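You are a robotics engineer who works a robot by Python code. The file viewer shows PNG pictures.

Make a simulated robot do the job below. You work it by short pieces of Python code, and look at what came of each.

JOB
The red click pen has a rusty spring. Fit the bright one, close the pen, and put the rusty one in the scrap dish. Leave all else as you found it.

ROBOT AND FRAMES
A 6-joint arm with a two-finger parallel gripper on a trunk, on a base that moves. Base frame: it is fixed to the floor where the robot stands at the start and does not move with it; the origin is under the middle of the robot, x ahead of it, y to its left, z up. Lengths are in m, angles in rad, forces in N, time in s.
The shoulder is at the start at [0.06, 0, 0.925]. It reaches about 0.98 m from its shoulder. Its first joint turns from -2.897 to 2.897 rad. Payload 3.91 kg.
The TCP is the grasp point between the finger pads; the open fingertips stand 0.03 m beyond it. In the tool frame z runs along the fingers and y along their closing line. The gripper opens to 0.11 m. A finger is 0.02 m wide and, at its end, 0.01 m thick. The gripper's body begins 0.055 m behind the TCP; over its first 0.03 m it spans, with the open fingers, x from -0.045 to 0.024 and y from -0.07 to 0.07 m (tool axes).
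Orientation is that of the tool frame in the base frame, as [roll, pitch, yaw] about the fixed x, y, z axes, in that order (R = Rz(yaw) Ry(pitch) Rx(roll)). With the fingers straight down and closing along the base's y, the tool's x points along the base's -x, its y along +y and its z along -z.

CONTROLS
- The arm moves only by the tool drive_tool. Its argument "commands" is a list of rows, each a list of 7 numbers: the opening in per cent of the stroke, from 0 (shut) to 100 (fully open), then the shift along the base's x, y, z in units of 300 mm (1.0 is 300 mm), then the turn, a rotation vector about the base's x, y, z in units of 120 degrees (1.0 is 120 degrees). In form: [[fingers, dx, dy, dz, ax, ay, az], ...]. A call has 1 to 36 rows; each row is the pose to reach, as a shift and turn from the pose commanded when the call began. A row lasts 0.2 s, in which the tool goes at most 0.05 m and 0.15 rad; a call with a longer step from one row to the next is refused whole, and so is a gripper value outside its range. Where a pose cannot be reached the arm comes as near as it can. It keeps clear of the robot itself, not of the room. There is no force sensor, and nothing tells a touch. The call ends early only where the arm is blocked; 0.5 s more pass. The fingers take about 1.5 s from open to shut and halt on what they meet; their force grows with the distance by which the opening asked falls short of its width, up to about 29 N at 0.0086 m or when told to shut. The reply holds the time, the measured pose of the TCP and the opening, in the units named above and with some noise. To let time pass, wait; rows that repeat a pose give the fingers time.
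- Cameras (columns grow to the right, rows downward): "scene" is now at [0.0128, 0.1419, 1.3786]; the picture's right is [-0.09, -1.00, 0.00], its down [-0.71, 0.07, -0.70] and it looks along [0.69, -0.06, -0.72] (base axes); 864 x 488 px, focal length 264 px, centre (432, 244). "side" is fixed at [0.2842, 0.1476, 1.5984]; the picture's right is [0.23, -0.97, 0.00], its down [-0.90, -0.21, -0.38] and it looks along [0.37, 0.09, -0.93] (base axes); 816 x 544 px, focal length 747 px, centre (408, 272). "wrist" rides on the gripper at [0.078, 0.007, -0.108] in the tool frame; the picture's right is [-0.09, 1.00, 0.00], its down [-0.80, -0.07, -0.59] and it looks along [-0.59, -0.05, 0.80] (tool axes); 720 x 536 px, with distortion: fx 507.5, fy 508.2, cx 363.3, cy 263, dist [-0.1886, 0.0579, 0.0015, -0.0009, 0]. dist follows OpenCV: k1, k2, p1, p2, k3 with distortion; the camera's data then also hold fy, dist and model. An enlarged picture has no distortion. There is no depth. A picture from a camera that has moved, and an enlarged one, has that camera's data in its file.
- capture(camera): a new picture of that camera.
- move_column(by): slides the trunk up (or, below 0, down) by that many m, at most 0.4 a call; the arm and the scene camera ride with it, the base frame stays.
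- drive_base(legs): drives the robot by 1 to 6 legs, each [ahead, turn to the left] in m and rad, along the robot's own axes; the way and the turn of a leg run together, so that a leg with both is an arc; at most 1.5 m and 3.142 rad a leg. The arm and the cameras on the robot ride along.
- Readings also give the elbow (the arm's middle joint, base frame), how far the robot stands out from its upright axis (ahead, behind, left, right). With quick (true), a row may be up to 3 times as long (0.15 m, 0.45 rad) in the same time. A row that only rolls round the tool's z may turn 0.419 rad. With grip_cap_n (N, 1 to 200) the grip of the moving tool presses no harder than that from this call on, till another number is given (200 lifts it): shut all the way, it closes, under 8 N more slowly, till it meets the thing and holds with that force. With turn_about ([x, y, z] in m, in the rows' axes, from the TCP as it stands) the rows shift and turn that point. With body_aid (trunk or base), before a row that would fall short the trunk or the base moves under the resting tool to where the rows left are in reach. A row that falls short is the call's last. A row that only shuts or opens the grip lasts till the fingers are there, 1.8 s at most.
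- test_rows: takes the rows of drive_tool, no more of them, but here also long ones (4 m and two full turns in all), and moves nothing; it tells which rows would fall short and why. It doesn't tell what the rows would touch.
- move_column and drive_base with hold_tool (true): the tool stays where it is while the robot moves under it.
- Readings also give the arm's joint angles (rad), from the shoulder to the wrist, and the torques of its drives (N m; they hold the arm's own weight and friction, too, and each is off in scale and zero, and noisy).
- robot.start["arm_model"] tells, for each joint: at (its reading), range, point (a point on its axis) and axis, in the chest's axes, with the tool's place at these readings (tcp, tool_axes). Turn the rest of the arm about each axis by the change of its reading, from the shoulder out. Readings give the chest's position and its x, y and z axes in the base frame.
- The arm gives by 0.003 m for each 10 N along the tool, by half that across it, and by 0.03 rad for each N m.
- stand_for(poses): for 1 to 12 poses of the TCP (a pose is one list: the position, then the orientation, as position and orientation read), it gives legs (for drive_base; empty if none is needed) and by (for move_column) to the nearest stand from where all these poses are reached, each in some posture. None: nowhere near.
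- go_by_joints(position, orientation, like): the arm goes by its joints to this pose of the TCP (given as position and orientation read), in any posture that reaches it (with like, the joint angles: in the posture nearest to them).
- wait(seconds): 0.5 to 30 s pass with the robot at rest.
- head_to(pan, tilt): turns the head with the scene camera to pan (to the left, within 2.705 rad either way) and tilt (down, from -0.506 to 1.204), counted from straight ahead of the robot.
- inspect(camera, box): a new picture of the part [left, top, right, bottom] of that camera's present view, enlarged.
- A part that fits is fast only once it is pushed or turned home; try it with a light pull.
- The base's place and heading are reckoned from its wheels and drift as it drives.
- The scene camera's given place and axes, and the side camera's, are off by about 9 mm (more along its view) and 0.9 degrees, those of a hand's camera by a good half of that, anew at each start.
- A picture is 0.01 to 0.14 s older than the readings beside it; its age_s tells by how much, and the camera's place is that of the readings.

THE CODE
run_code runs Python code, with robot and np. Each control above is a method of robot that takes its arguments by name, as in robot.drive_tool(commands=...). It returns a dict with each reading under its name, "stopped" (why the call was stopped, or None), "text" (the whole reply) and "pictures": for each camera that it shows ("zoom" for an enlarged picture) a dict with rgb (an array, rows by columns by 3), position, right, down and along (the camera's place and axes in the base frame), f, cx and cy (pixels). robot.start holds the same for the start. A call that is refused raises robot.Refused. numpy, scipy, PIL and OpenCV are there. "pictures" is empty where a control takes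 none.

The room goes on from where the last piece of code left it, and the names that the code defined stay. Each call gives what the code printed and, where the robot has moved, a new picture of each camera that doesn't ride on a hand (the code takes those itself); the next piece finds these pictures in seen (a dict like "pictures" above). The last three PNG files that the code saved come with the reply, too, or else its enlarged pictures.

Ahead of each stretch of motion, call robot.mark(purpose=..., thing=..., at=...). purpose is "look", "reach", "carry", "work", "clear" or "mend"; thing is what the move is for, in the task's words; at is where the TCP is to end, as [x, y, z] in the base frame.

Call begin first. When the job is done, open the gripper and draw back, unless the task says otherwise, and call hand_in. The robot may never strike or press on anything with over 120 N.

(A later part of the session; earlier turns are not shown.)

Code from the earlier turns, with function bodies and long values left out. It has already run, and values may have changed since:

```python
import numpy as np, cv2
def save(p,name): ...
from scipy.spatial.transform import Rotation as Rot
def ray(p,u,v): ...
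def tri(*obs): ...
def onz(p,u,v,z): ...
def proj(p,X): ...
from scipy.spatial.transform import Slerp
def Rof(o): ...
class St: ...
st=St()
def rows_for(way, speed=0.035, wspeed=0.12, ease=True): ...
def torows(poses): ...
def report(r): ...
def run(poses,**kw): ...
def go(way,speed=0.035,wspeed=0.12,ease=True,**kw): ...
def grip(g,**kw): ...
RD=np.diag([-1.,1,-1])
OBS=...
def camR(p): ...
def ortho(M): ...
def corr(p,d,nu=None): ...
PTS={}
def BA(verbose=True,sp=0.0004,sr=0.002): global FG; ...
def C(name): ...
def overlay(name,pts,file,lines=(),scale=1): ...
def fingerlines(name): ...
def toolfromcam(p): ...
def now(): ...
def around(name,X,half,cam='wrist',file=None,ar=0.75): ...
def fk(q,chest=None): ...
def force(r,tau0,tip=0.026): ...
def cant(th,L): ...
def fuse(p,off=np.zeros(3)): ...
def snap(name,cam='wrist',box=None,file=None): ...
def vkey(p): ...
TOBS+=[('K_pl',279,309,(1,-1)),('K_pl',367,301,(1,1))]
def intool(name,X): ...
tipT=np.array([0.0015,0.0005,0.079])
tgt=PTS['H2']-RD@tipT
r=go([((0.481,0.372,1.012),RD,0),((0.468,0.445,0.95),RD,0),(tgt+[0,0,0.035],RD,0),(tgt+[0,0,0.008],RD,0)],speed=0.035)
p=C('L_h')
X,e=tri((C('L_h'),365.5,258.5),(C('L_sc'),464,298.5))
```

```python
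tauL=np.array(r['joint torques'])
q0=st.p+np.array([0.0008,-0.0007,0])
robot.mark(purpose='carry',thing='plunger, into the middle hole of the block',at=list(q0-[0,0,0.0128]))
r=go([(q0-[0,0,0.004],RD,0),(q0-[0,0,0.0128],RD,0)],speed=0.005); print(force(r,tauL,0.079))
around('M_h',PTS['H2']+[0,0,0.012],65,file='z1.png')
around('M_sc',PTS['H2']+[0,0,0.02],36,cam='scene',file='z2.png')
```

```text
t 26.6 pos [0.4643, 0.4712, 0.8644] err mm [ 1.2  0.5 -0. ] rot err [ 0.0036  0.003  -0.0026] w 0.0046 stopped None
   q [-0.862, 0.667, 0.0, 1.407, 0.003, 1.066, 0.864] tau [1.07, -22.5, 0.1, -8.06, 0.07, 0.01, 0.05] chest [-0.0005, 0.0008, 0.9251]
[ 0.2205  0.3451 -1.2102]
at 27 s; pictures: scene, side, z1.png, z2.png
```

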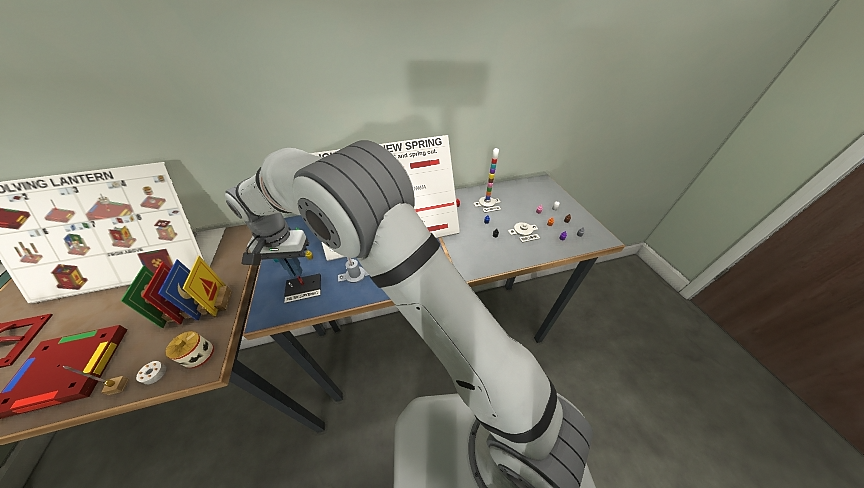

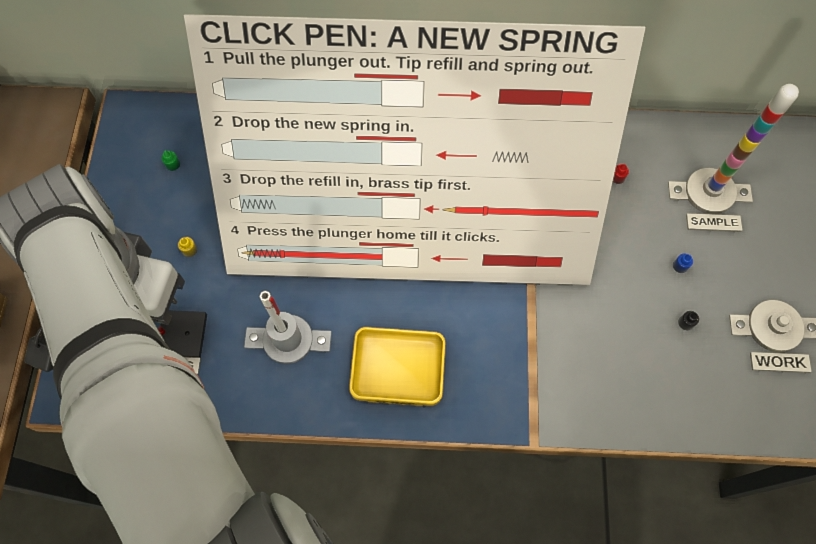

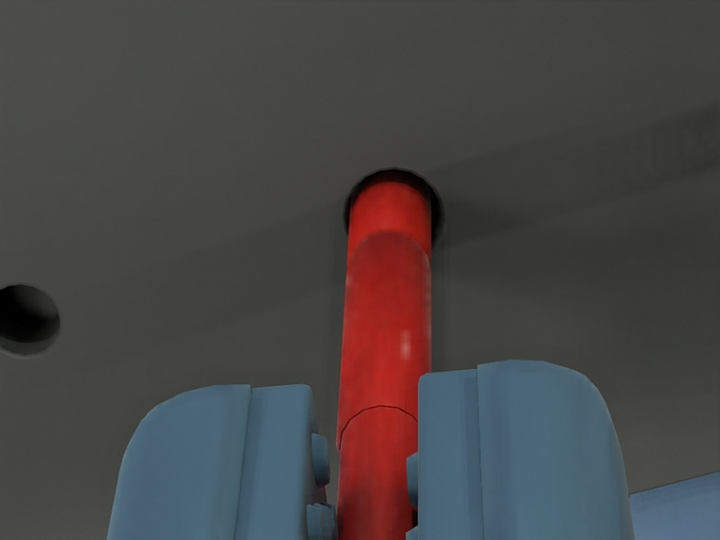

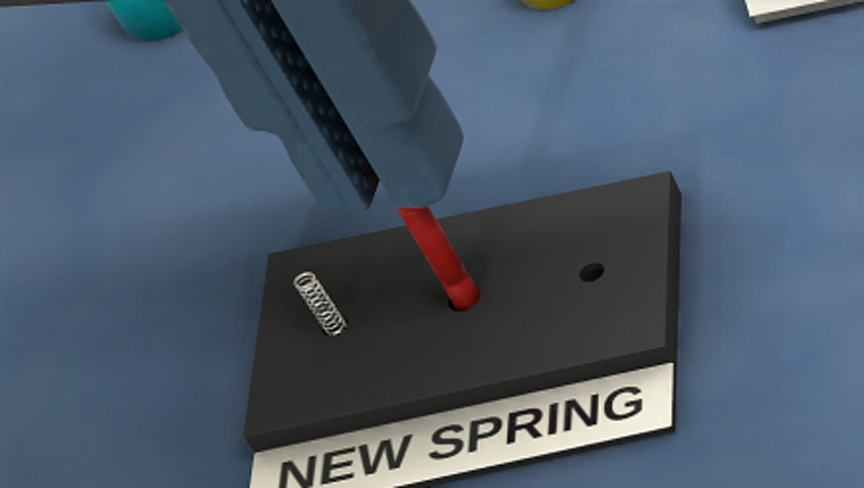

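```python
snap('M_S','side'); snap('M_SC','scene')
S=C('M_S'); SCm=C('M_SC')
BTR=tri((S,645,27),(SCm,447.5,135)); BBR=tri((S,590,284),(SCm,459,233)); BTL=tri((S,184,15),(C('SC0'),299,156)); BBL=tri((S,227,273),(C('wA'),490,186),(C('wB'),512,137))
print(BTR,BBR,BTL,BBL)
ZT=0.7825
e1=onz(S,30,424,ZT); e2=onz(S,528,446,ZT); print(e1,e2)
tv=(e1-e2)/np.linalg.norm(e1-e2); nv=np.array([tv[1],-tv[0],0]); print('n',nv,np.degrees(np.arctan2(nv[1],nv[0])))
O=PTS['HT'].copy(); O[2]=0; O=O-nv*((O-e1)@nv)
def T(X): X=np.array(X); return np.array([(X-O)@nv,(X-O)@tv,X[2]])
def W(n,t,z): return O+nv*n+tv*t+np.array([0,0,z])
for nm,X in dict(holder=PTS['HT'],H2=PTS['H2'],ST=PTS['ST'],BTR=BTR[0],BBR=BBR[0],BTL=BTL[0],BBL=BBL[0],strip=onz(S,533,400,ZT),black=onz(S,688,322,ZT+.005),blue=onz(S,682,265,ZT+.005),work=onz(S,731,324,ZT),label=onz(S,752,368,ZT)).items(): print(nm,T(X))
Xd=tri((C('z7'),601,116),(C('A_dish'),262,507)); print('dish corner',Xd,T(Xd[0]))
for uv in((180,250),(628,280),(420,97),(390,452)): print('rim',T(onz(C('z7'),*uv,0.798)))
snap('M_mouth','side',[245,280,315,345],file='z1.png')
snap('M_area','side',[430,270,700,460],file='z2.png')
```

```text
(array([0.7762, 0.044 , 1.0454]), [0.0002, 0.0002]) (array([0.6304, 0.015 , 0.7839]), [0.0013, 0.0013]) (array([0.6955, 0.4538, 1.0428]), [0.0015, 0.0015]) (array([0.5476, 0.4259, 0.7826]), [0.0006, 0.0005, 0.0002])
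[0.3328 0.5775 0.7825] [0.4323 0.0518 0.7825]
n [0.9826 0.1859 0.    ] 10.712386737874228
holder [0.1061 0.     0.8314]
H2 [0.1062 0.1395 0.7908]
ST [0.1064 0.1673 0.8088]
BTR [ 0.3364 -0.339   1.0454]
BBR [ 0.1878 -0.3404  0.7839]
BTL [0.3334 0.0786 1.0428]
BBL [0.1829 0.0787 0.7826]
strip [ 0.0497 -0.2737  0.7825]
black [ 0.145  -0.4491  0.7875]
blue [ 0.2145 -0.4488  0.7875]
work [ 0.1464 -0.4994  0.7825]
label [ 0.0961 -0.5167  0.7825]
dish corner (array([0.5227, 0.1694, 0.8084]), [0.0021, 0.0021]) [ 0.1107 -0.1687  0.8084]
rim [ 0.0812 -0.0769  0.798 ]
rim [ 0.0787 -0.1758  0.798 ]
rim [ 0.1187 -0.1282  0.798 ]
rim [ 0.0384 -0.1254  0.798 ]
at 27 s; pictures: z1.png, z2.png
```

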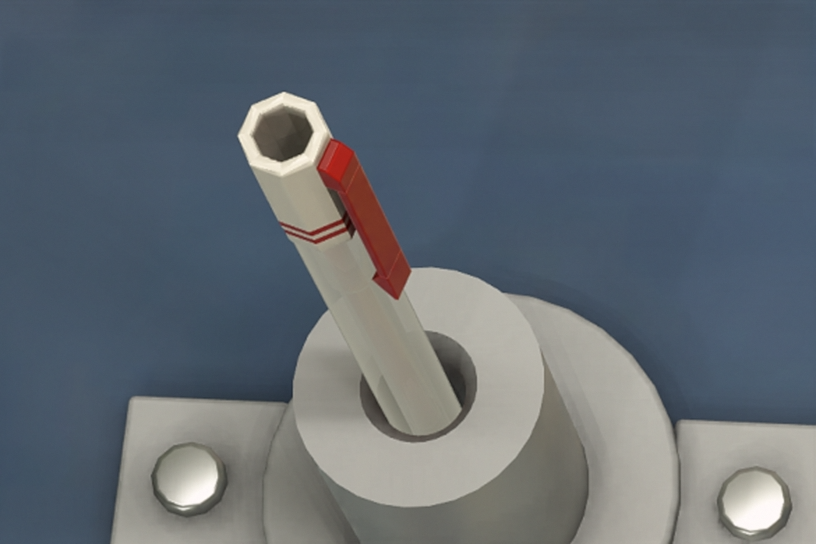

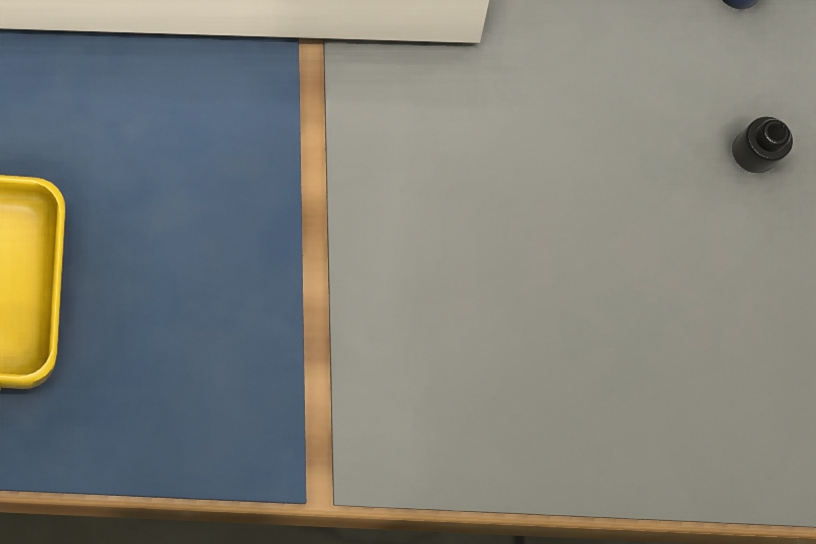

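```python
def boxpts(lo,hi,n=5):
    g=np.array(np.meshgrid(*[np.linspace(a,b,n) for a,b in zip(lo,hi)])).reshape(3,-1).T; return g
def hull(w):
    P={'finger':np.vstack([boxpts((-.01,s*w/2,.008),(.01,s*(w/2+.01),.03),4) for s in(-1,1)]+[boxpts((-.012,s*w/2,-.055),(.012,s*(w/2+.02),.008),5) for s in(-1,1)]),
       'body':np.vstack([boxpts((-.045,-.07,-.085),(.024,.07,-.055),7),boxpts((-.05,-.07,-.11),(.03,.07,-.085),5)]),
       'cam':boxpts((.058,-.022,-.148),(.115,.036,-.09),5),
       'wrist':np.array([(.057*np.cos(a),.057*np.sin(a),z) for a in np.linspace(0,6.28,16) for z in np.linspace(-.27,-.11,8)])}
    return P
def dbox(Q,lo,hi):
    d=np.maximum(np.array(lo)-Q,Q-np.array(hi)); return np.linalg.norm(np.maximum(d,0),axis=1)+np.minimum(d.max(1),0)
bang=np.arctan2(0.15,0.26)
def dboard(Q):
    a=(Q[:,0]-0.185)*np.sin(bang)+(Q[:,2]-ZT)*np.cos(bang); b=(Q[:,0]-0.185)*np.cos(bang)-(Q[:,2]-ZT)*np.sin(bang)
    return dbox(np.c_[a,Q[:,1],b],(0,-0.341,0),(0.305,0.08,0.01))
OB={'table':lambda Q:dbox(Q,(0,-1,0.7),(0.45,0.29,ZT)),'board':dboard,'dish':lambda Q:dbox(Q,(0.035,-0.178,ZT),(0.122,-0.074,0.803)),
    'holder':lambda Q:dbox(Q,(0.089,-0.017,ZT),(0.123,0.017,0.832)),'pen':lambda Q:dbox(Q,(0.099,-0.009,0.83),(0.113,0.007,0.923)),
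    'plunger':lambda Q:dbox(Q,(0.101,0.135,0.79),(0.111,0.145,0.843)),'block':lambda Q:dbox(Q,(0.08,0.095,ZT),(0.133,0.185,0.791)),
    'bead':lambda Q:dbox(Q,(0.133,-0.46,ZT),(0.225,-0.437,0.81)),'work':lambda Q:dbox(Q,(0.09,-0.62,ZT),(0.18,-0.495,0.83))}
def check(poses,held=None,lim=0.03):
    best={}
    for i,(p,R,g) in enumerate(poses):
        H=hull(max(g*0.0011,0.004))
        if held is not None: H['held']=held
        for k,P in H.items():
            X=P@R.T+p; Q=np.c_[(X-O)@nv,(X-O)@tv,X[:,2]]
            for o,f in OB.items():
                d=f(Q).min()
                if d<best.get((k,o),(lim,0))[0]: best[(k,o)]=(round(float(d),4),i)
    print('close:',best)
def Rtool(z,x):
    z=np.array(z,float);z/=np.linalg.norm(z);x=np.array(x,float);x-=z*(x@z);x/=np.linalg.norm(x);return np.c_[x,np.cross(z,x),z]
def az(d): return np.array([np.cos(np.radians(d)),np.sin(np.radians(d)),0])
def slerp(R0,R1,t): return Slerp([0,1],Rot.from_matrix(np.array([R0,R1])))(t).as_matrix()
def test(poses):
    for i in range(0,len(poses),36):
        rr=robot.test_rows(commands=torows(poses[i:i+36])); print(rr['text'])
UP=np.array([0,0,1.])
Xm,e=tri((C('M_mouth'),284,134),(C('K_pl'),340,89),(C('K_sc2'),464,339)); print('mouth',Xm,e)
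RB=Rtool(az(88),UP)
gB=np.array([0.4872,0.3349,0.889])
preB=gB-RB[:,2]*0.062
way=[(st.p+[0,0,0.03],RD,14),((0.455,0.43,0.975),slerp(RD,RB,0.12),18),((0.455,0.33,1.0),slerp(RD,RB,0.45),22),((0.475,0.265,0.96),slerp(RD,RB,0.8),25),(preB,RB,25)]
g_=st.g; st.g=14; P=rows_for(way,0.04,0.125); st.g=g_
print(len(P)); check(P); test(P)
```

```text
mouth [0.4877 0.3353 0.9224] [0.0003, 0.0002, 0.0002]
20
close: {('finger', 'plunger'): (0.0107, 0), ('finger', 'pen'): (0.0227, 19)}
every row is in reach
at 27 s; pictures: scene, side
```

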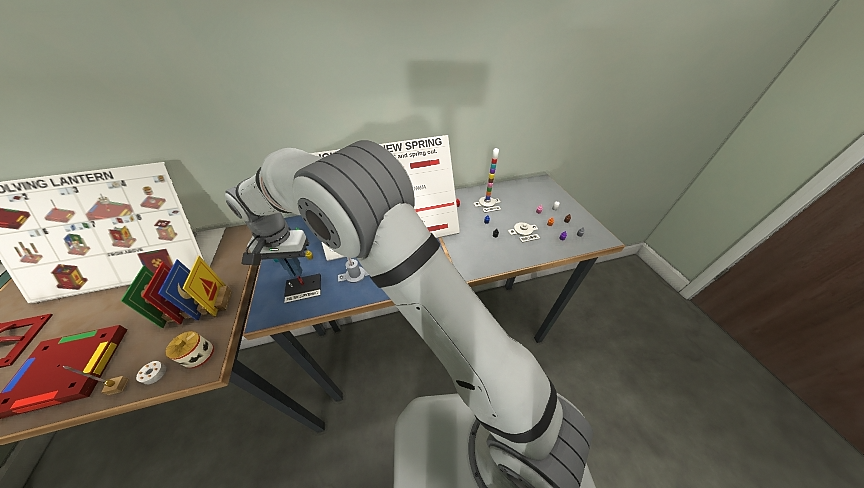

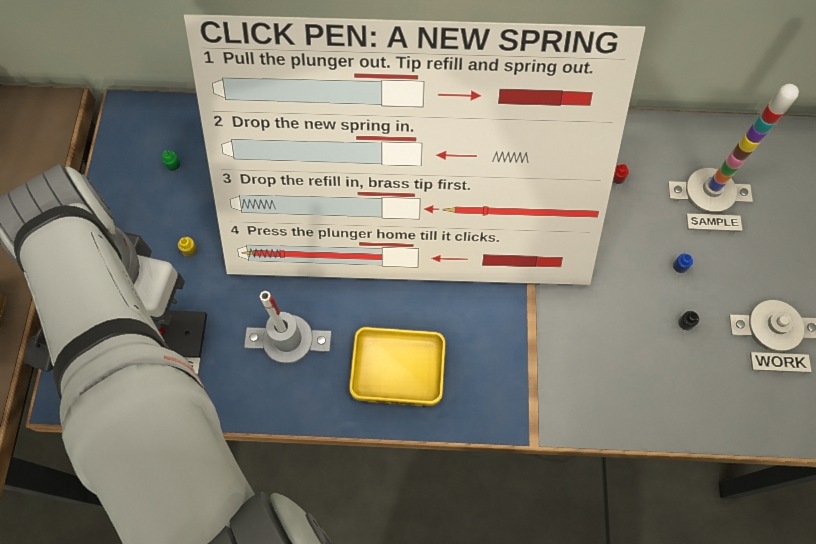

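```python
robot.mark(purpose='clear',thing='plunger, parked in the block',at=list(st.p))
r=grip(13)
around('N_h',PTS['H2']+[0,0,0.03],80,file='z1.png')
around('N_sc',PTS['H2']+[0,0,0.02],36,cam='scene',file='z2.png')
```

```text
t 27.2 pos [0.4643, 0.4712, 0.8642] err mm [ 1.2  0.5 -0.2] rot err [ 0.0036  0.003  -0.0026] w 0.0147 stopped None
   q [-0.862, 0.668, 0.0, 1.407, 0.005, 1.066, 0.864] tau [0.67, -22.5, 0.12, -8.04, 0.07, 0.0, 0.03] chest [-0.0006, 0.0008, 0.9251]
at 27 s; pictures: scene, side, z1.png, z2.png
```

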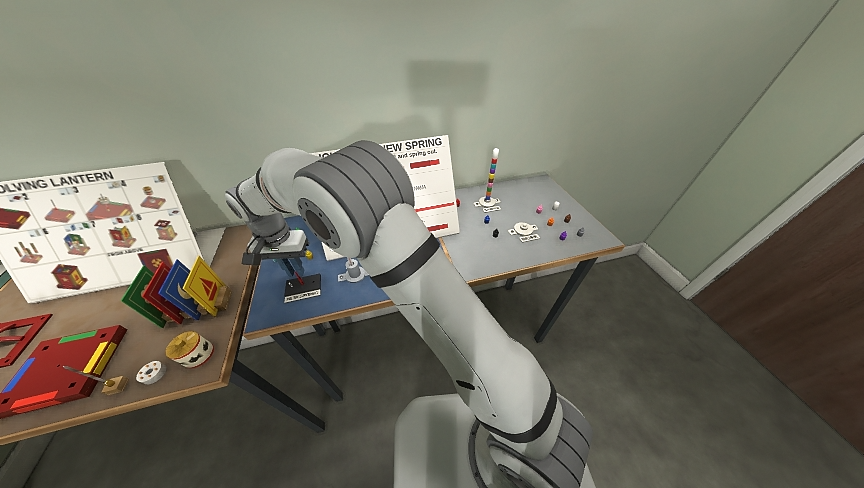

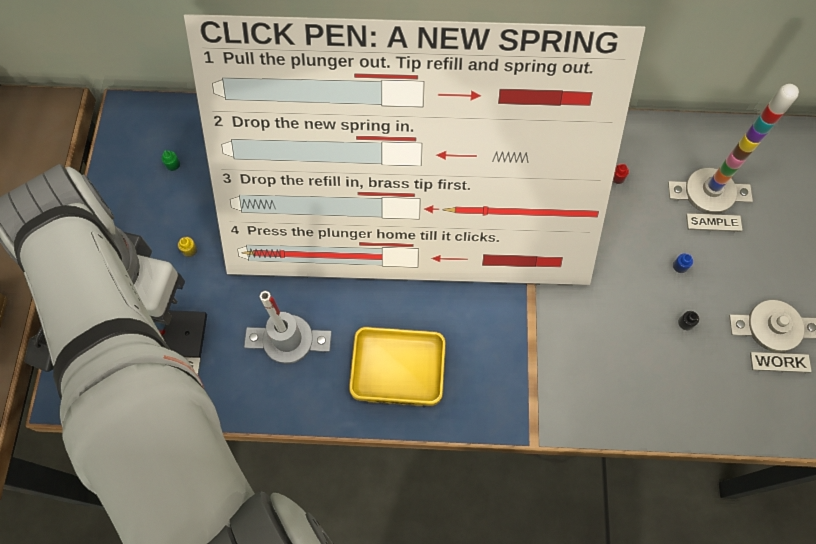

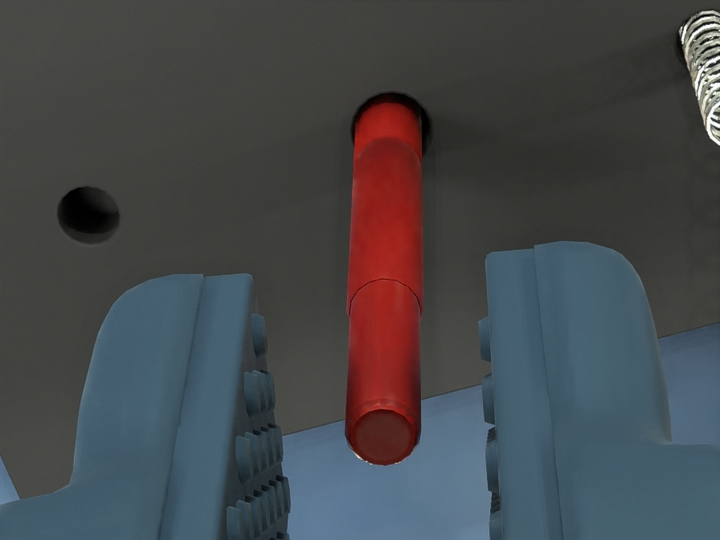

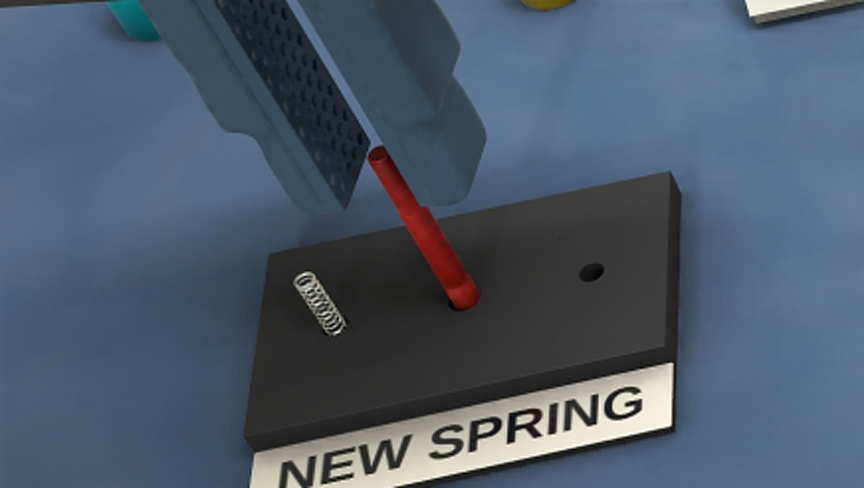

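```python
parkP=st.p.copy()
robot.mark(purpose='reach',thing='barrel of the pen',at=list(gB-RB[:,2]*0.022))
way[0]=(st.p+[0,0,0.03],RD,13)
P=rows_for(way,0.04,0.125); r=run(P)
snap('wO',file='z1.png')
around('O_pen',gB+[0,0,0.012],110,file='z2.png')
around('O_sc',gB-[0,0.02,0.02],60,cam='scene',file='z3.png')
```

```text
t 31.8 pos [0.4841, 0.2737, 0.8876] err mm [-0.9  0.8 -1.4] rot err [-0.0047  0.0008 -0.0033] w 0.0272 stopped None
   q [-0.164, 0.628, 0.0, 2.178, 1.758, 1.501, 0.33] tau [0.35, -18.19, 0.1, -4.74, 0.4, 1.04, 0.03] chest [-0.0007, 0.0007, 0.9252]
at 32 s; pictures: scene, side, z1.png, z2.png, z3.png
```

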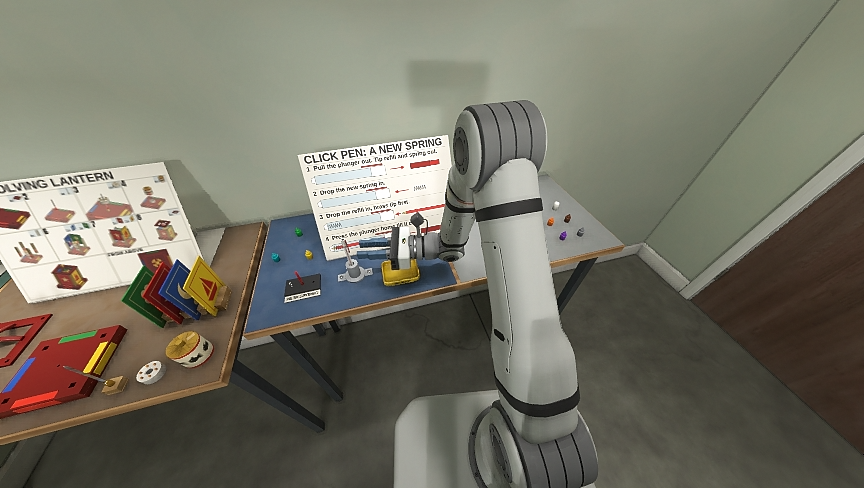

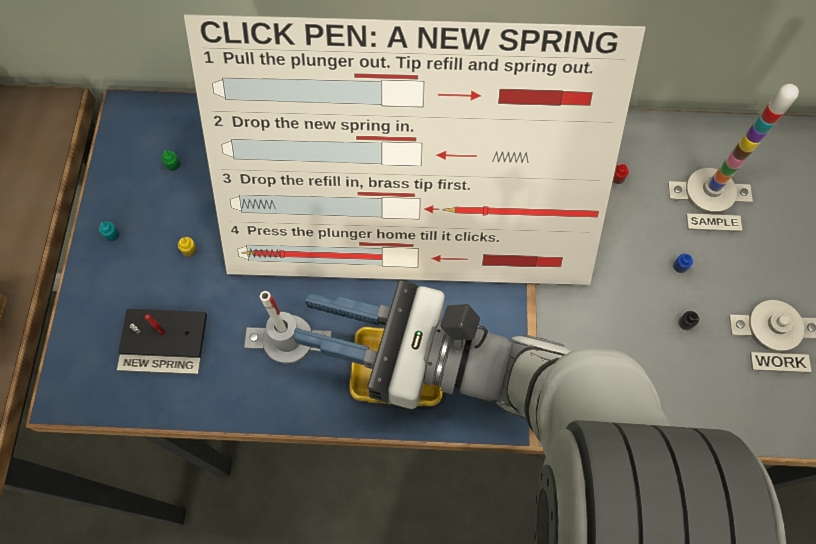

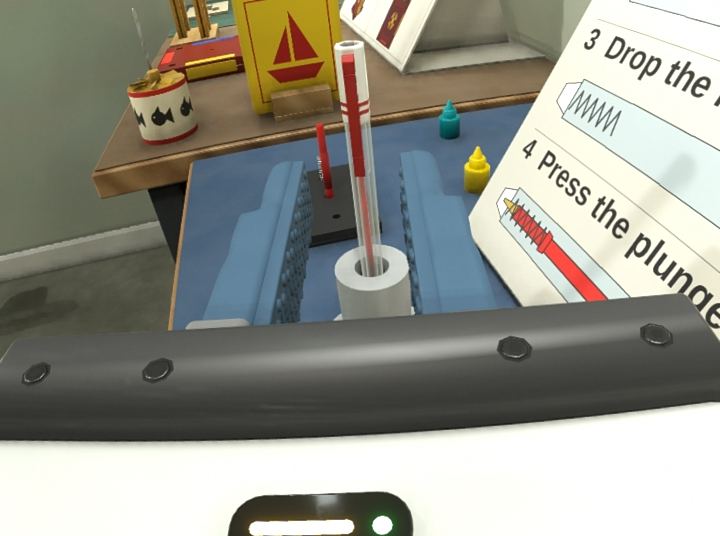

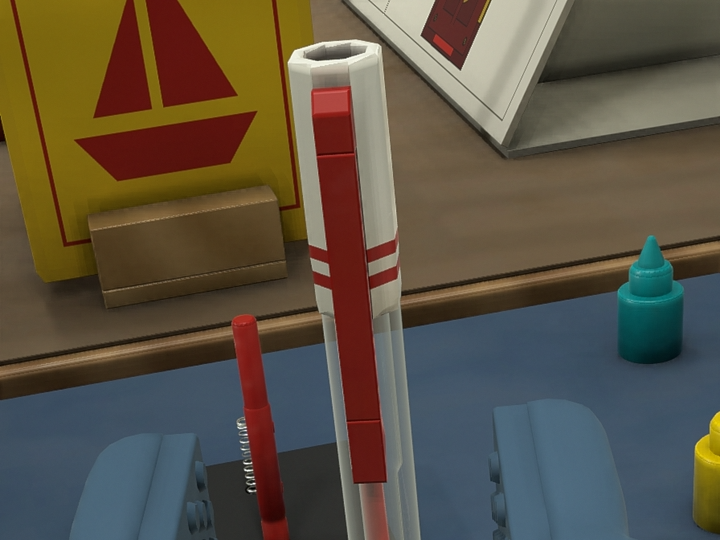

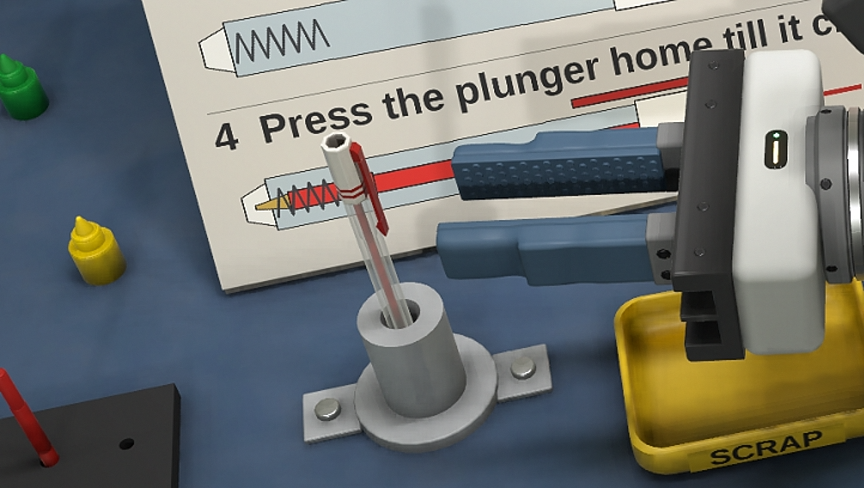

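```python
snap('O_hold',box=[295,195,435,300],file='z1.png')
snap('O_side','side',[240,275,360,360],file='z2.png')
```

```text
at 32 s; pictures: z1.png, z2.png
```

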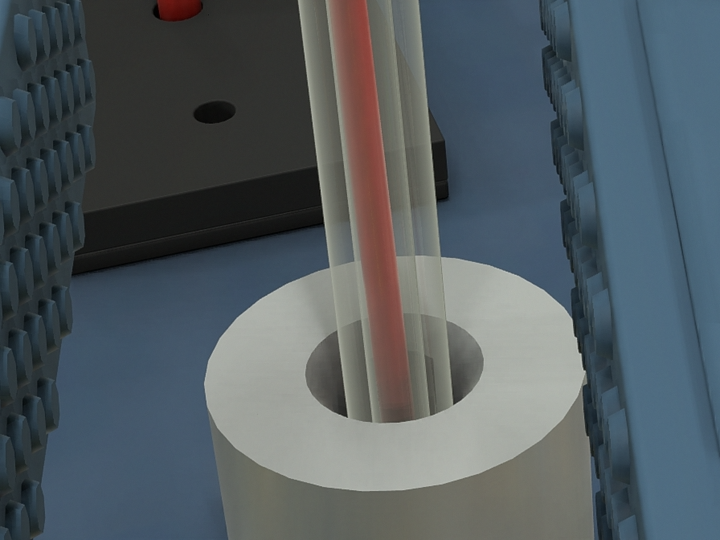

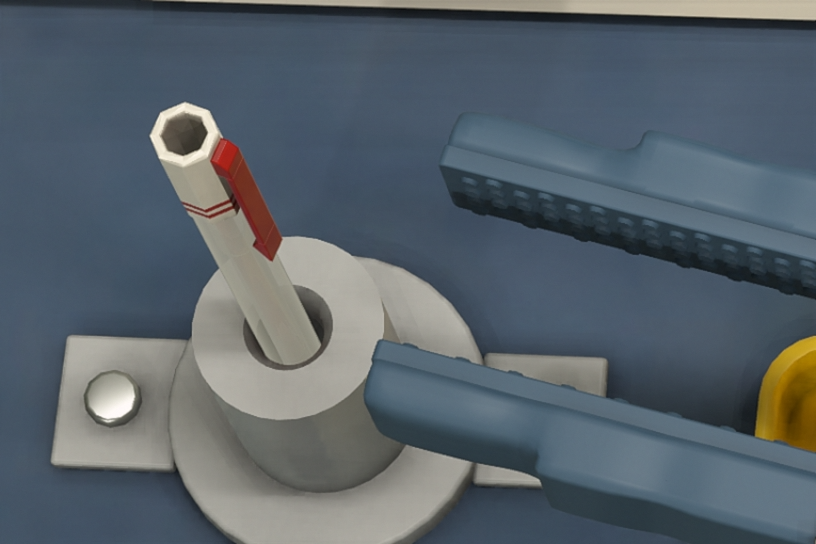

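```python
OBS['HT']+=[('O_hold',394.5,367)]; OBS['H3']+=[('O_hold',214,112)]; OBS['B2']+=[('O_hold',444,139)]
OBS['MO']=[('M_mouth',284,134),('K_pl',340,89),('K_sc2',464,339),('O_pen',335,52)]
OBS['PK']=[('N_h',383,434),('N_sc',378,154),('O_pen',244,319)]
TOBS+=[('O_pen',195,433,(1,-1)),('O_pen',494,406,(1,1)),('O_side',440,164,(1,1)),('O_side',378,340,(1,-1))]
BA(sp=0.0005,sr=0.001)
print(intool('O_pen',PTS['MO']),intool('O_pen',PTS['HT']))
```

```text
fres f0L [-0.   2.1]
  fres f0L [ 1.2 -1.8]
  fres f0R [ 0.7 -1.7]
  fres f0R [0.9 1.5]
  fres A_f [-2.1  0.2]
  fres A_f [ 0.7 -0.7]
  fres B_pen [-1.1 -0.3]
  fres B_pen [-0.5  0.4]
  fres K_pl [-0.2 -0.7]
  fres K_pl [ 0.8 -0.4]
  fres O_pen [ 3.2 -0.5]
  fres O_pen [-3.   1.1]
  fres O_side [-2.2  2.5]
  fres O_side [ 0.3 -0.9]
cost 23.71848307910137 n 277 123
wrist [ 0.0022  0.0041 -0.0005 -0.0076  0.0013  0.003 ] sd [0.0003 0.0004 0.0005 0.0019 0.0015 0.0015]
side [-0.0027  0.0067  0.0063 -0.0031  0.0035  0.0024] sd [0.0016 0.0015 0.0021 0.0022 0.0021 0.0018]
scene [-0.0063  0.0034 -0.0027  0.0034 -0.0158 -0.0018] sd [0.0024 0.0028 0.0029 0.0041 0.0038 0.0027]
FG [0.0098 0.0008 0.0296]
LB [0.4801 0.3714 0.7878] sd [0.0004 0.0003 0.0006]
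RB [0.4942 0.297  0.7874] sd [0.0005 0.0004 0.001 ]
H3 [0.4665 0.4439 0.7914] sd [0.0004 0.0004 0.0006]
H2 [0.4612 0.4714 0.7914] sd [0.0004 0.0004 0.0007]
ST [0.4562 0.4987 0.8094] sd [0.0004 0.0004 0.0009]
PT [0.4877 0.3307 0.9354] sd [0.0004 0.0003 0.0007]
HT [0.4869 0.3343 0.8321] sd [0.0003 0.0003 0.0004]
LC [0.4268 0.4194 0.7843] sd [0.0004 0.0004 0.0007]
B1 [0.4444 0.4226 0.7911] sd [0.0004 0.0003 0.0007]
B2 [0.4949 0.4322 0.7914] sd [0.0004 0.0004 0.0006]
B3 [0.4782 0.5198 0.792 ] sd [0.0006 0.0006 0.0012]
P1 [0.4668 0.379  0.784 ] sd [0.0004 0.0003 0.0006]
P2 [0.4898 0.3833 0.7848] sd [0.0004 0.0003 0.0006]
P3 [0.4846 0.2852 0.7843] sd [0.0005 0.0004 0.0009]
P4 [0.5074 0.2895 0.7852] sd [0.0006 0.0004 0.0011]
MV [0.4841 0.3318 0.9249] sd [0.0007 0.0003 0.0012]
CT [0.487  0.3249 0.8782] sd [0.0004 0.0003 0.0007]
RV [0.4824 0.3325 0.9053] sd [0.0006 0.0003 0.0013]
MO [0.4872 0.3354 0.9241] sd [0.0003 0.0003 0.0005]
PK [0.4619 0.4715 0.844 ] sd [0.0004 0.0004 0.0006]
nu (0.3264, 0.3431, 0.9358) [ 0.0001  0.      0.0001 -0.     -0.0002  0.0001]
nu (0.44, 0.337, 1.0) [-0.0003 -0.0001  0.      0.0002  0.0007  0.0003]
nu (0.46234, 0.47142, 0.87724) [-0.0002  0.0001 -0.      0.0003 -0.0002 -0.0007]
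nu (0.46314, 0.47072, 0.86444) [ 0.0001  0.0001  0.0001  0.     -0.     -0.    ]
nu (0.48504, 0.27294, 0.889) [-0.0003 -0.     -0.0001 -0.      0.0002  0.0001]
nu (0.487, 0.331, 0.975) [ 0.0001 -0.0003 -0.0001 -0.0006 -0.0003  0.0002]
nu (0.4885, 0.3346, 1.019) [ 0.0003  0.0004  0.0001  0.0002 -0.0001 -0.    ]
[0.0363 0.0014 0.061 ] [-0.0556  0.0013  0.0603]
at 32 s; pictures: none, as the robot has not moved
```

```python
ZT=0.783
graspB=st.p+RB[:,2]*0.0398+RB[:,1]*0.0011
robot.mark(purpose='reach',thing='barrel of the pen',at=list(graspB))
r=go([(st.p+RB[:,2]*0.015+RB[:,1]*0.0011,RB,21),(graspB,RB,18)],speed=0.018)
r=grip(0,grip_cap_n=12)
snap('wP',file='z1.png')
snap('P_side','side',[240,275,360,360],file='z2.png')
around('P_sc',gB-[0,0.02,0.02],60,cam='scene',file='z3.png')
```

```text
t 33.3 pos [0.4879, 0.313, 0.8885] err mm [ 0.4  0.3 -0.5] rot err [0.0057 0.0011 0.0017] w 0.0197 stopped None
   q [-0.251, 0.644, 0.0, 2.143, 1.841, 1.477, 0.34] tau [0.93, -19.04, 0.45, -4.19, 0.43, 1.15, 0.02] chest [-0.0005, 0.0008, 0.9251]
t 34.3 pos [0.4883, 0.3133, 0.8882] err mm [ 0.8  0.6 -0.8] rot err [0.0047 0.0012 0.0017] w 0.0087 stopped None
   q [-0.251, 0.644, 0.0, 2.145, 1.841, 1.477, 0.342] tau [1.08, -18.42, 0.22, -4.57, 0.38, 0.98, 0.05] chest [-0.0006, 0.0008, 0.9252]
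at 34 s; pictures: scene, side, z1.png, z2.png, z3.png
```

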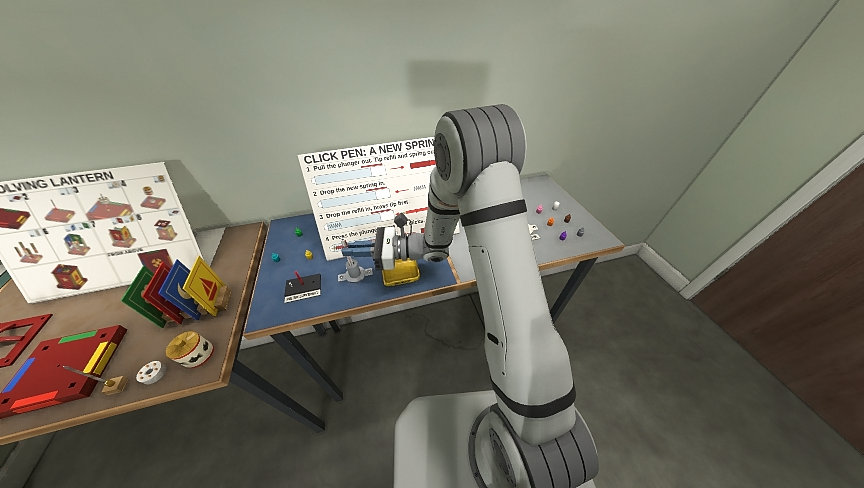

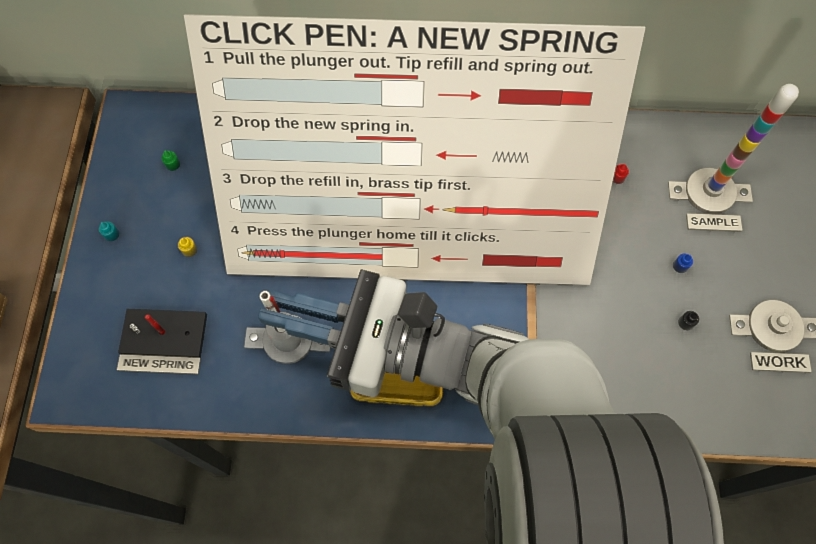

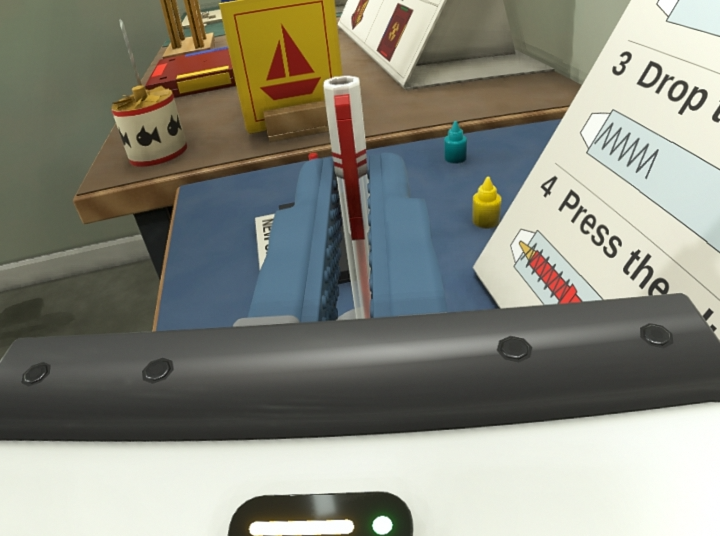

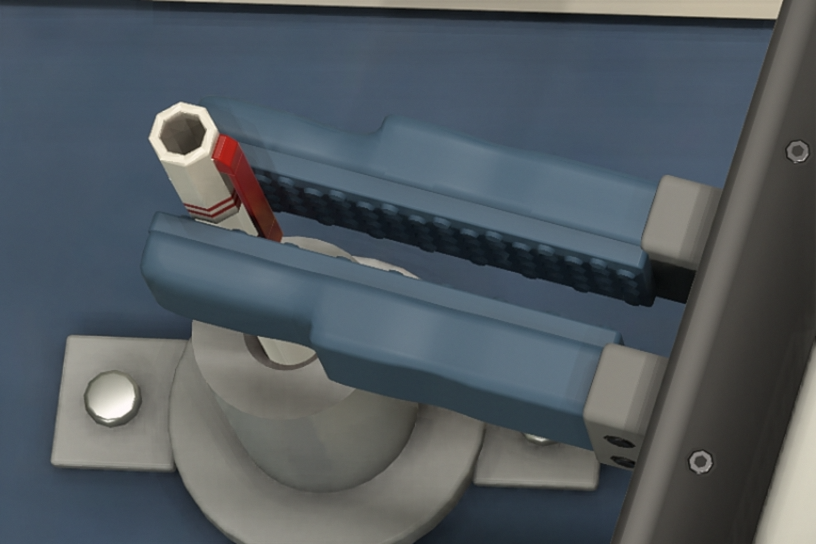

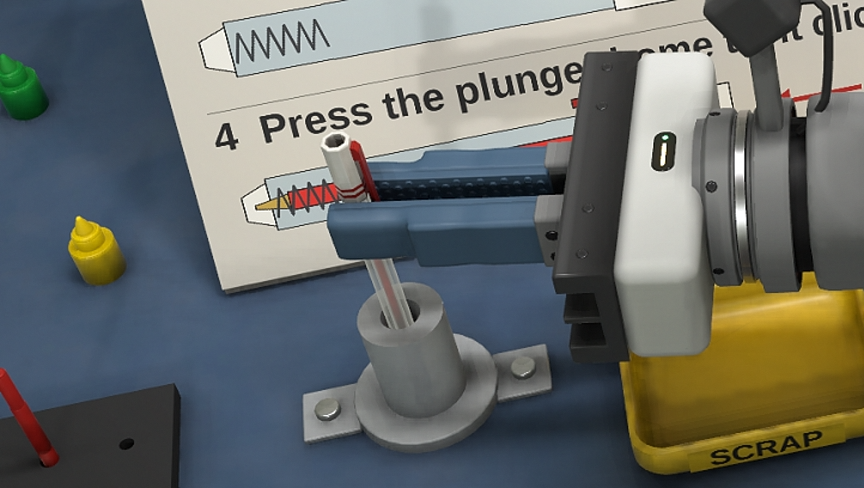

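```python
mouthT=intool('wP',PTS['MO']); print(mouthT); mouthT[1]=0
robot.mark(purpose='carry',thing='barrel, out of the holder to the free mat',at=list(graspB+[0,0,0.065]))
r=go([(graspB+[0,0,0.065],RB,0)],speed=0.022)
around('Q_sc',gB+[0,0,0.03],55,cam='scene',file='z1.png')
around('Q_sc2',gB+[0,0,-0.015],26,cam='scene',file='z2.png')
snap('Q_side','side',[220,255,350,350],file='z3.png')
```

```text
[ 0.0351 -0.0011  0.0228]
t 35.7 pos [0.4881, 0.3133, 0.9545] err mm [0.6 0.6 0.5] rot err [ 0.0018  0.0002 -0.0003] w 0.0087 stopped None
   q [-0.251, 0.494, 0.0, 2.145, 1.824, 1.436, 0.487] tau [0.75, -16.88, 0.04, -5.4, 0.67, 1.09, -0.03] chest [-0.0007, 0.0007, 0.9251]
at 36 s; pictures: scene, side, z1.png, z2.png, z3.png
```

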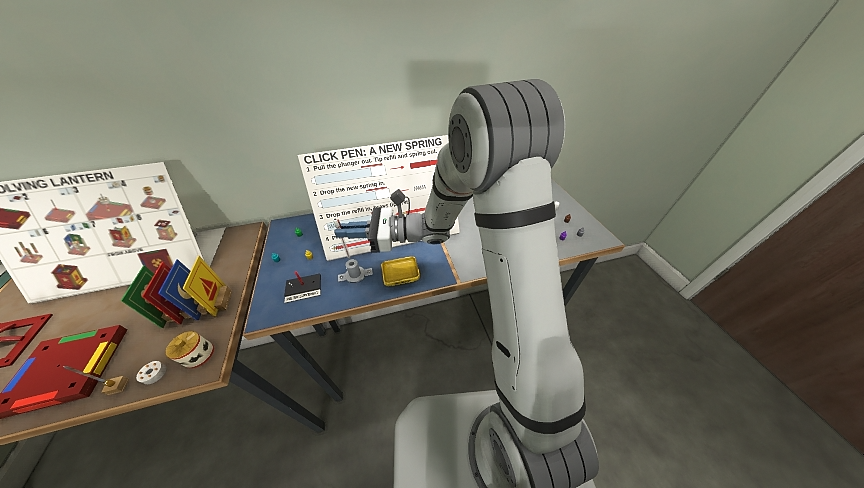

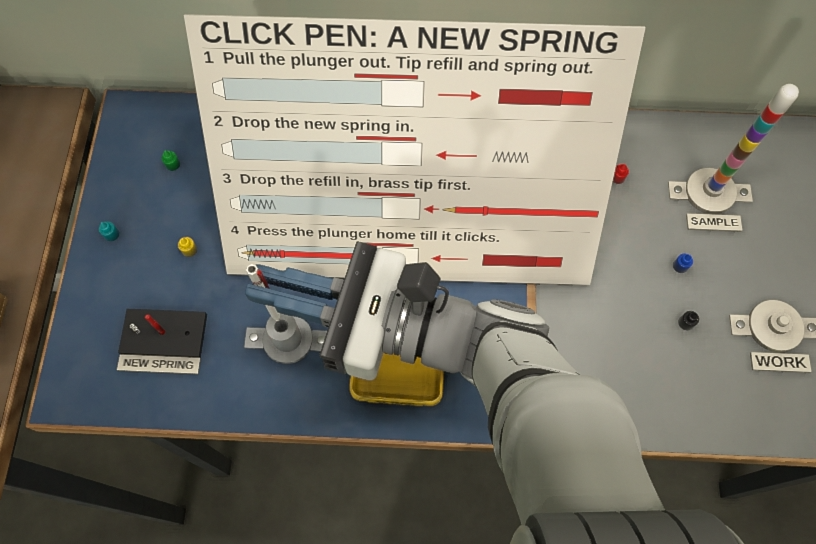

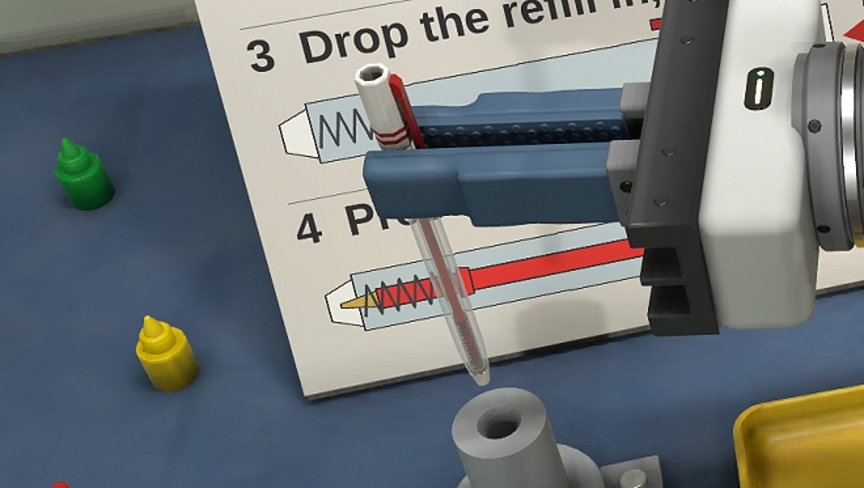

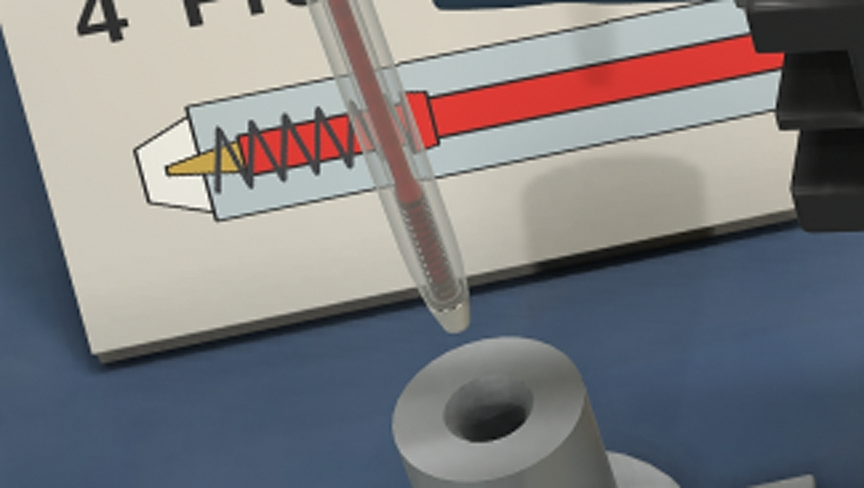

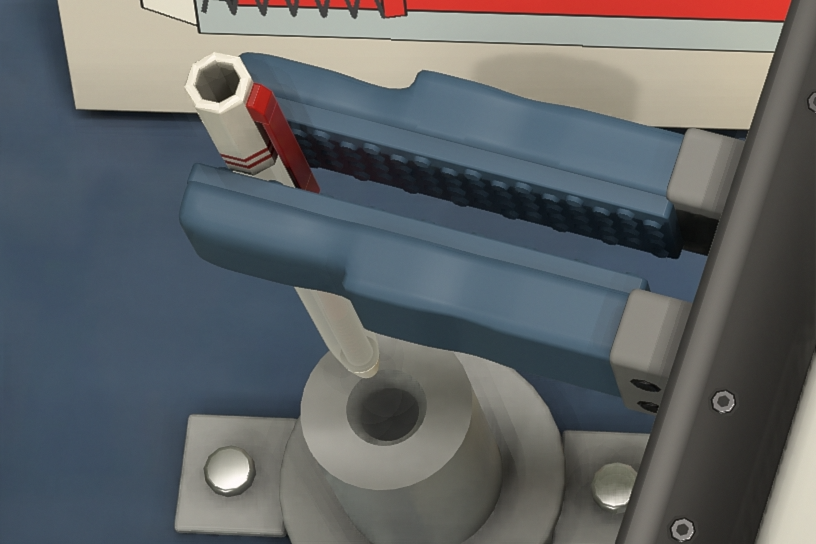

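```python
X,e=tri((C('Q_sc2'),455,326),(C('Q_side'),369,372)); print('nose',X,e,intool('Q_side',X))
X,e=tri((C('Q_sc'),372,74),(C('Q_side'),217,82)); print('mouth',X,e,intool('Q_side',X))
mouthT=np.array([0.0351,0,0.0226]); 
held=np.array([[x,dy,0.0222+dz] for x in np.linspace(-0.102,0.0351,15) for dy,dz in((0,.005),(0,-.005),(.005,0),(-.005,0))])
def Rtip(b):
    b=np.radians(b); return Rtool(-np.sin(b)*tv-np.cos(b)*UP,np.cos(b)*tv-np.sin(b)*UP)
def tipPose(n,t,h,b,g=0):
    R=Rtip(b); return (W(n,t,ZT+h)-R@mouthT,R,g)
def rows_pt(way,pt,speed,wspeed,ease=True):
    # interpolate the tool point pt, not the TCP
    p_=st.p; st.p=st.p+st.R@pt
    try: P=rows_for([(p+R@pt,R,g) for p,R,g in way],speed,wspeed,ease)
    finally: st.p=p_
    return [(p-R@pt,R,g) for p,R,g in P]
N0=0.085
way=[tipPose(0.097,-0.07,0.205,-75),tipPose(0.088,-0.17,0.14,-40),tipPose(N0,-0.222,0.05,-8),tipPose(N0,-0.228,0.018,4)]
P=rows_pt(way,mouthT,0.036,0.125)
last=P[-1]
P2=[tipPose(N0,-0.228,h,b) for h,b in((0.014,9),(0.011,14),(0.010,18),(0.0095,22),(0.009,26),(0.009,30))]
P=P+P2; print(len(P)); check(P,held); test(P)
```

```text
nose [0.4869 0.3344 0.8539] [0.0004, 0.0004] [-0.1003 -0.0016  0.0212]
mouth [0.4881 0.3359 0.9887] [0.0002, 0.0002] [ 0.0345 -0.0003  0.0231]
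22
close: {('finger', 'pen'): (0.0205, 0), ('held', 'holder'): (0.0197, 0), ('held', 'pen'): (0.0009, 0), ('held', 'table'): (0.0049, 20), ('finger', 'table'): (0.0099, 17)}
every row is in reach
at 36 s; pictures: scene, side
```

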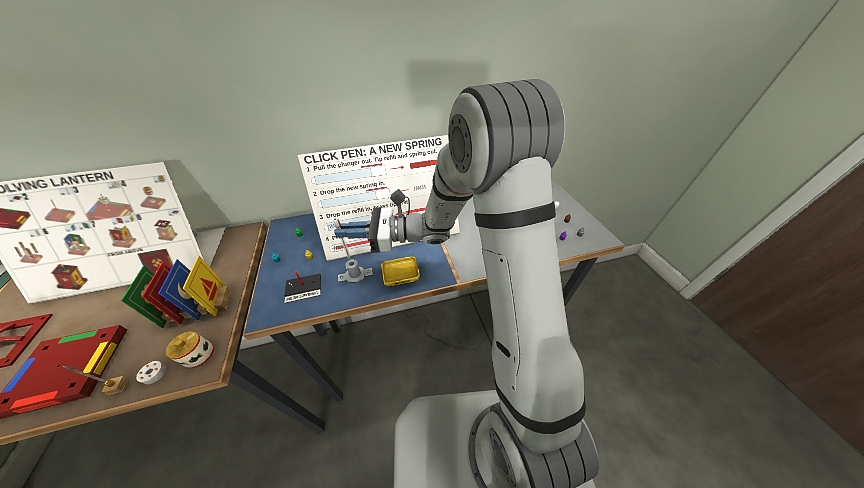

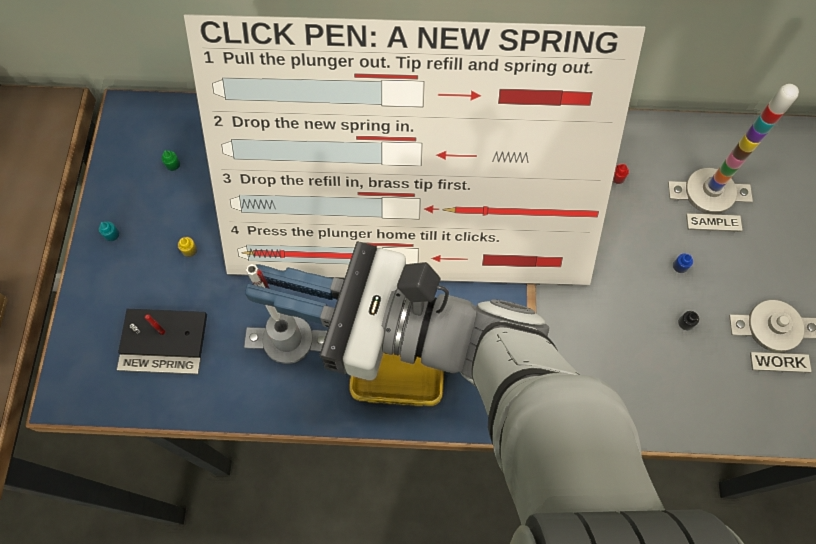

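```python
OBpen=OB.pop('pen')
robot.mark(purpose='work',thing='barrel: tip refill and rusty spring out on the mat',at=list(P[-1][0]))
r=run(P)
snap('wR',file='z1.png')
snap('R_m',box=[240,0,460,165],file='z2.png')
around('R_sc',W(N0,-0.25,ZT+0.02),55,cam='scene',file='z3.png')
```

```text
t 40.6 pos [0.513, 0.0895, 0.8292] err mm [1.  1.9 0.1] rot err [ 0.002  -0.0019  0.0005] w 0.0087 stopped None
   q [-0.41, 0.449, 0.0, 2.004, -0.654, 0.927, 2.257] tau [0.84, -17.33, 0.18, -6.7, -0.22, 0.41, 0.01] chest [-0.0006, 0.0006, 0.9252]
at 41 s; pictures: scene, side, z1.png, z2.png, z3.png
```

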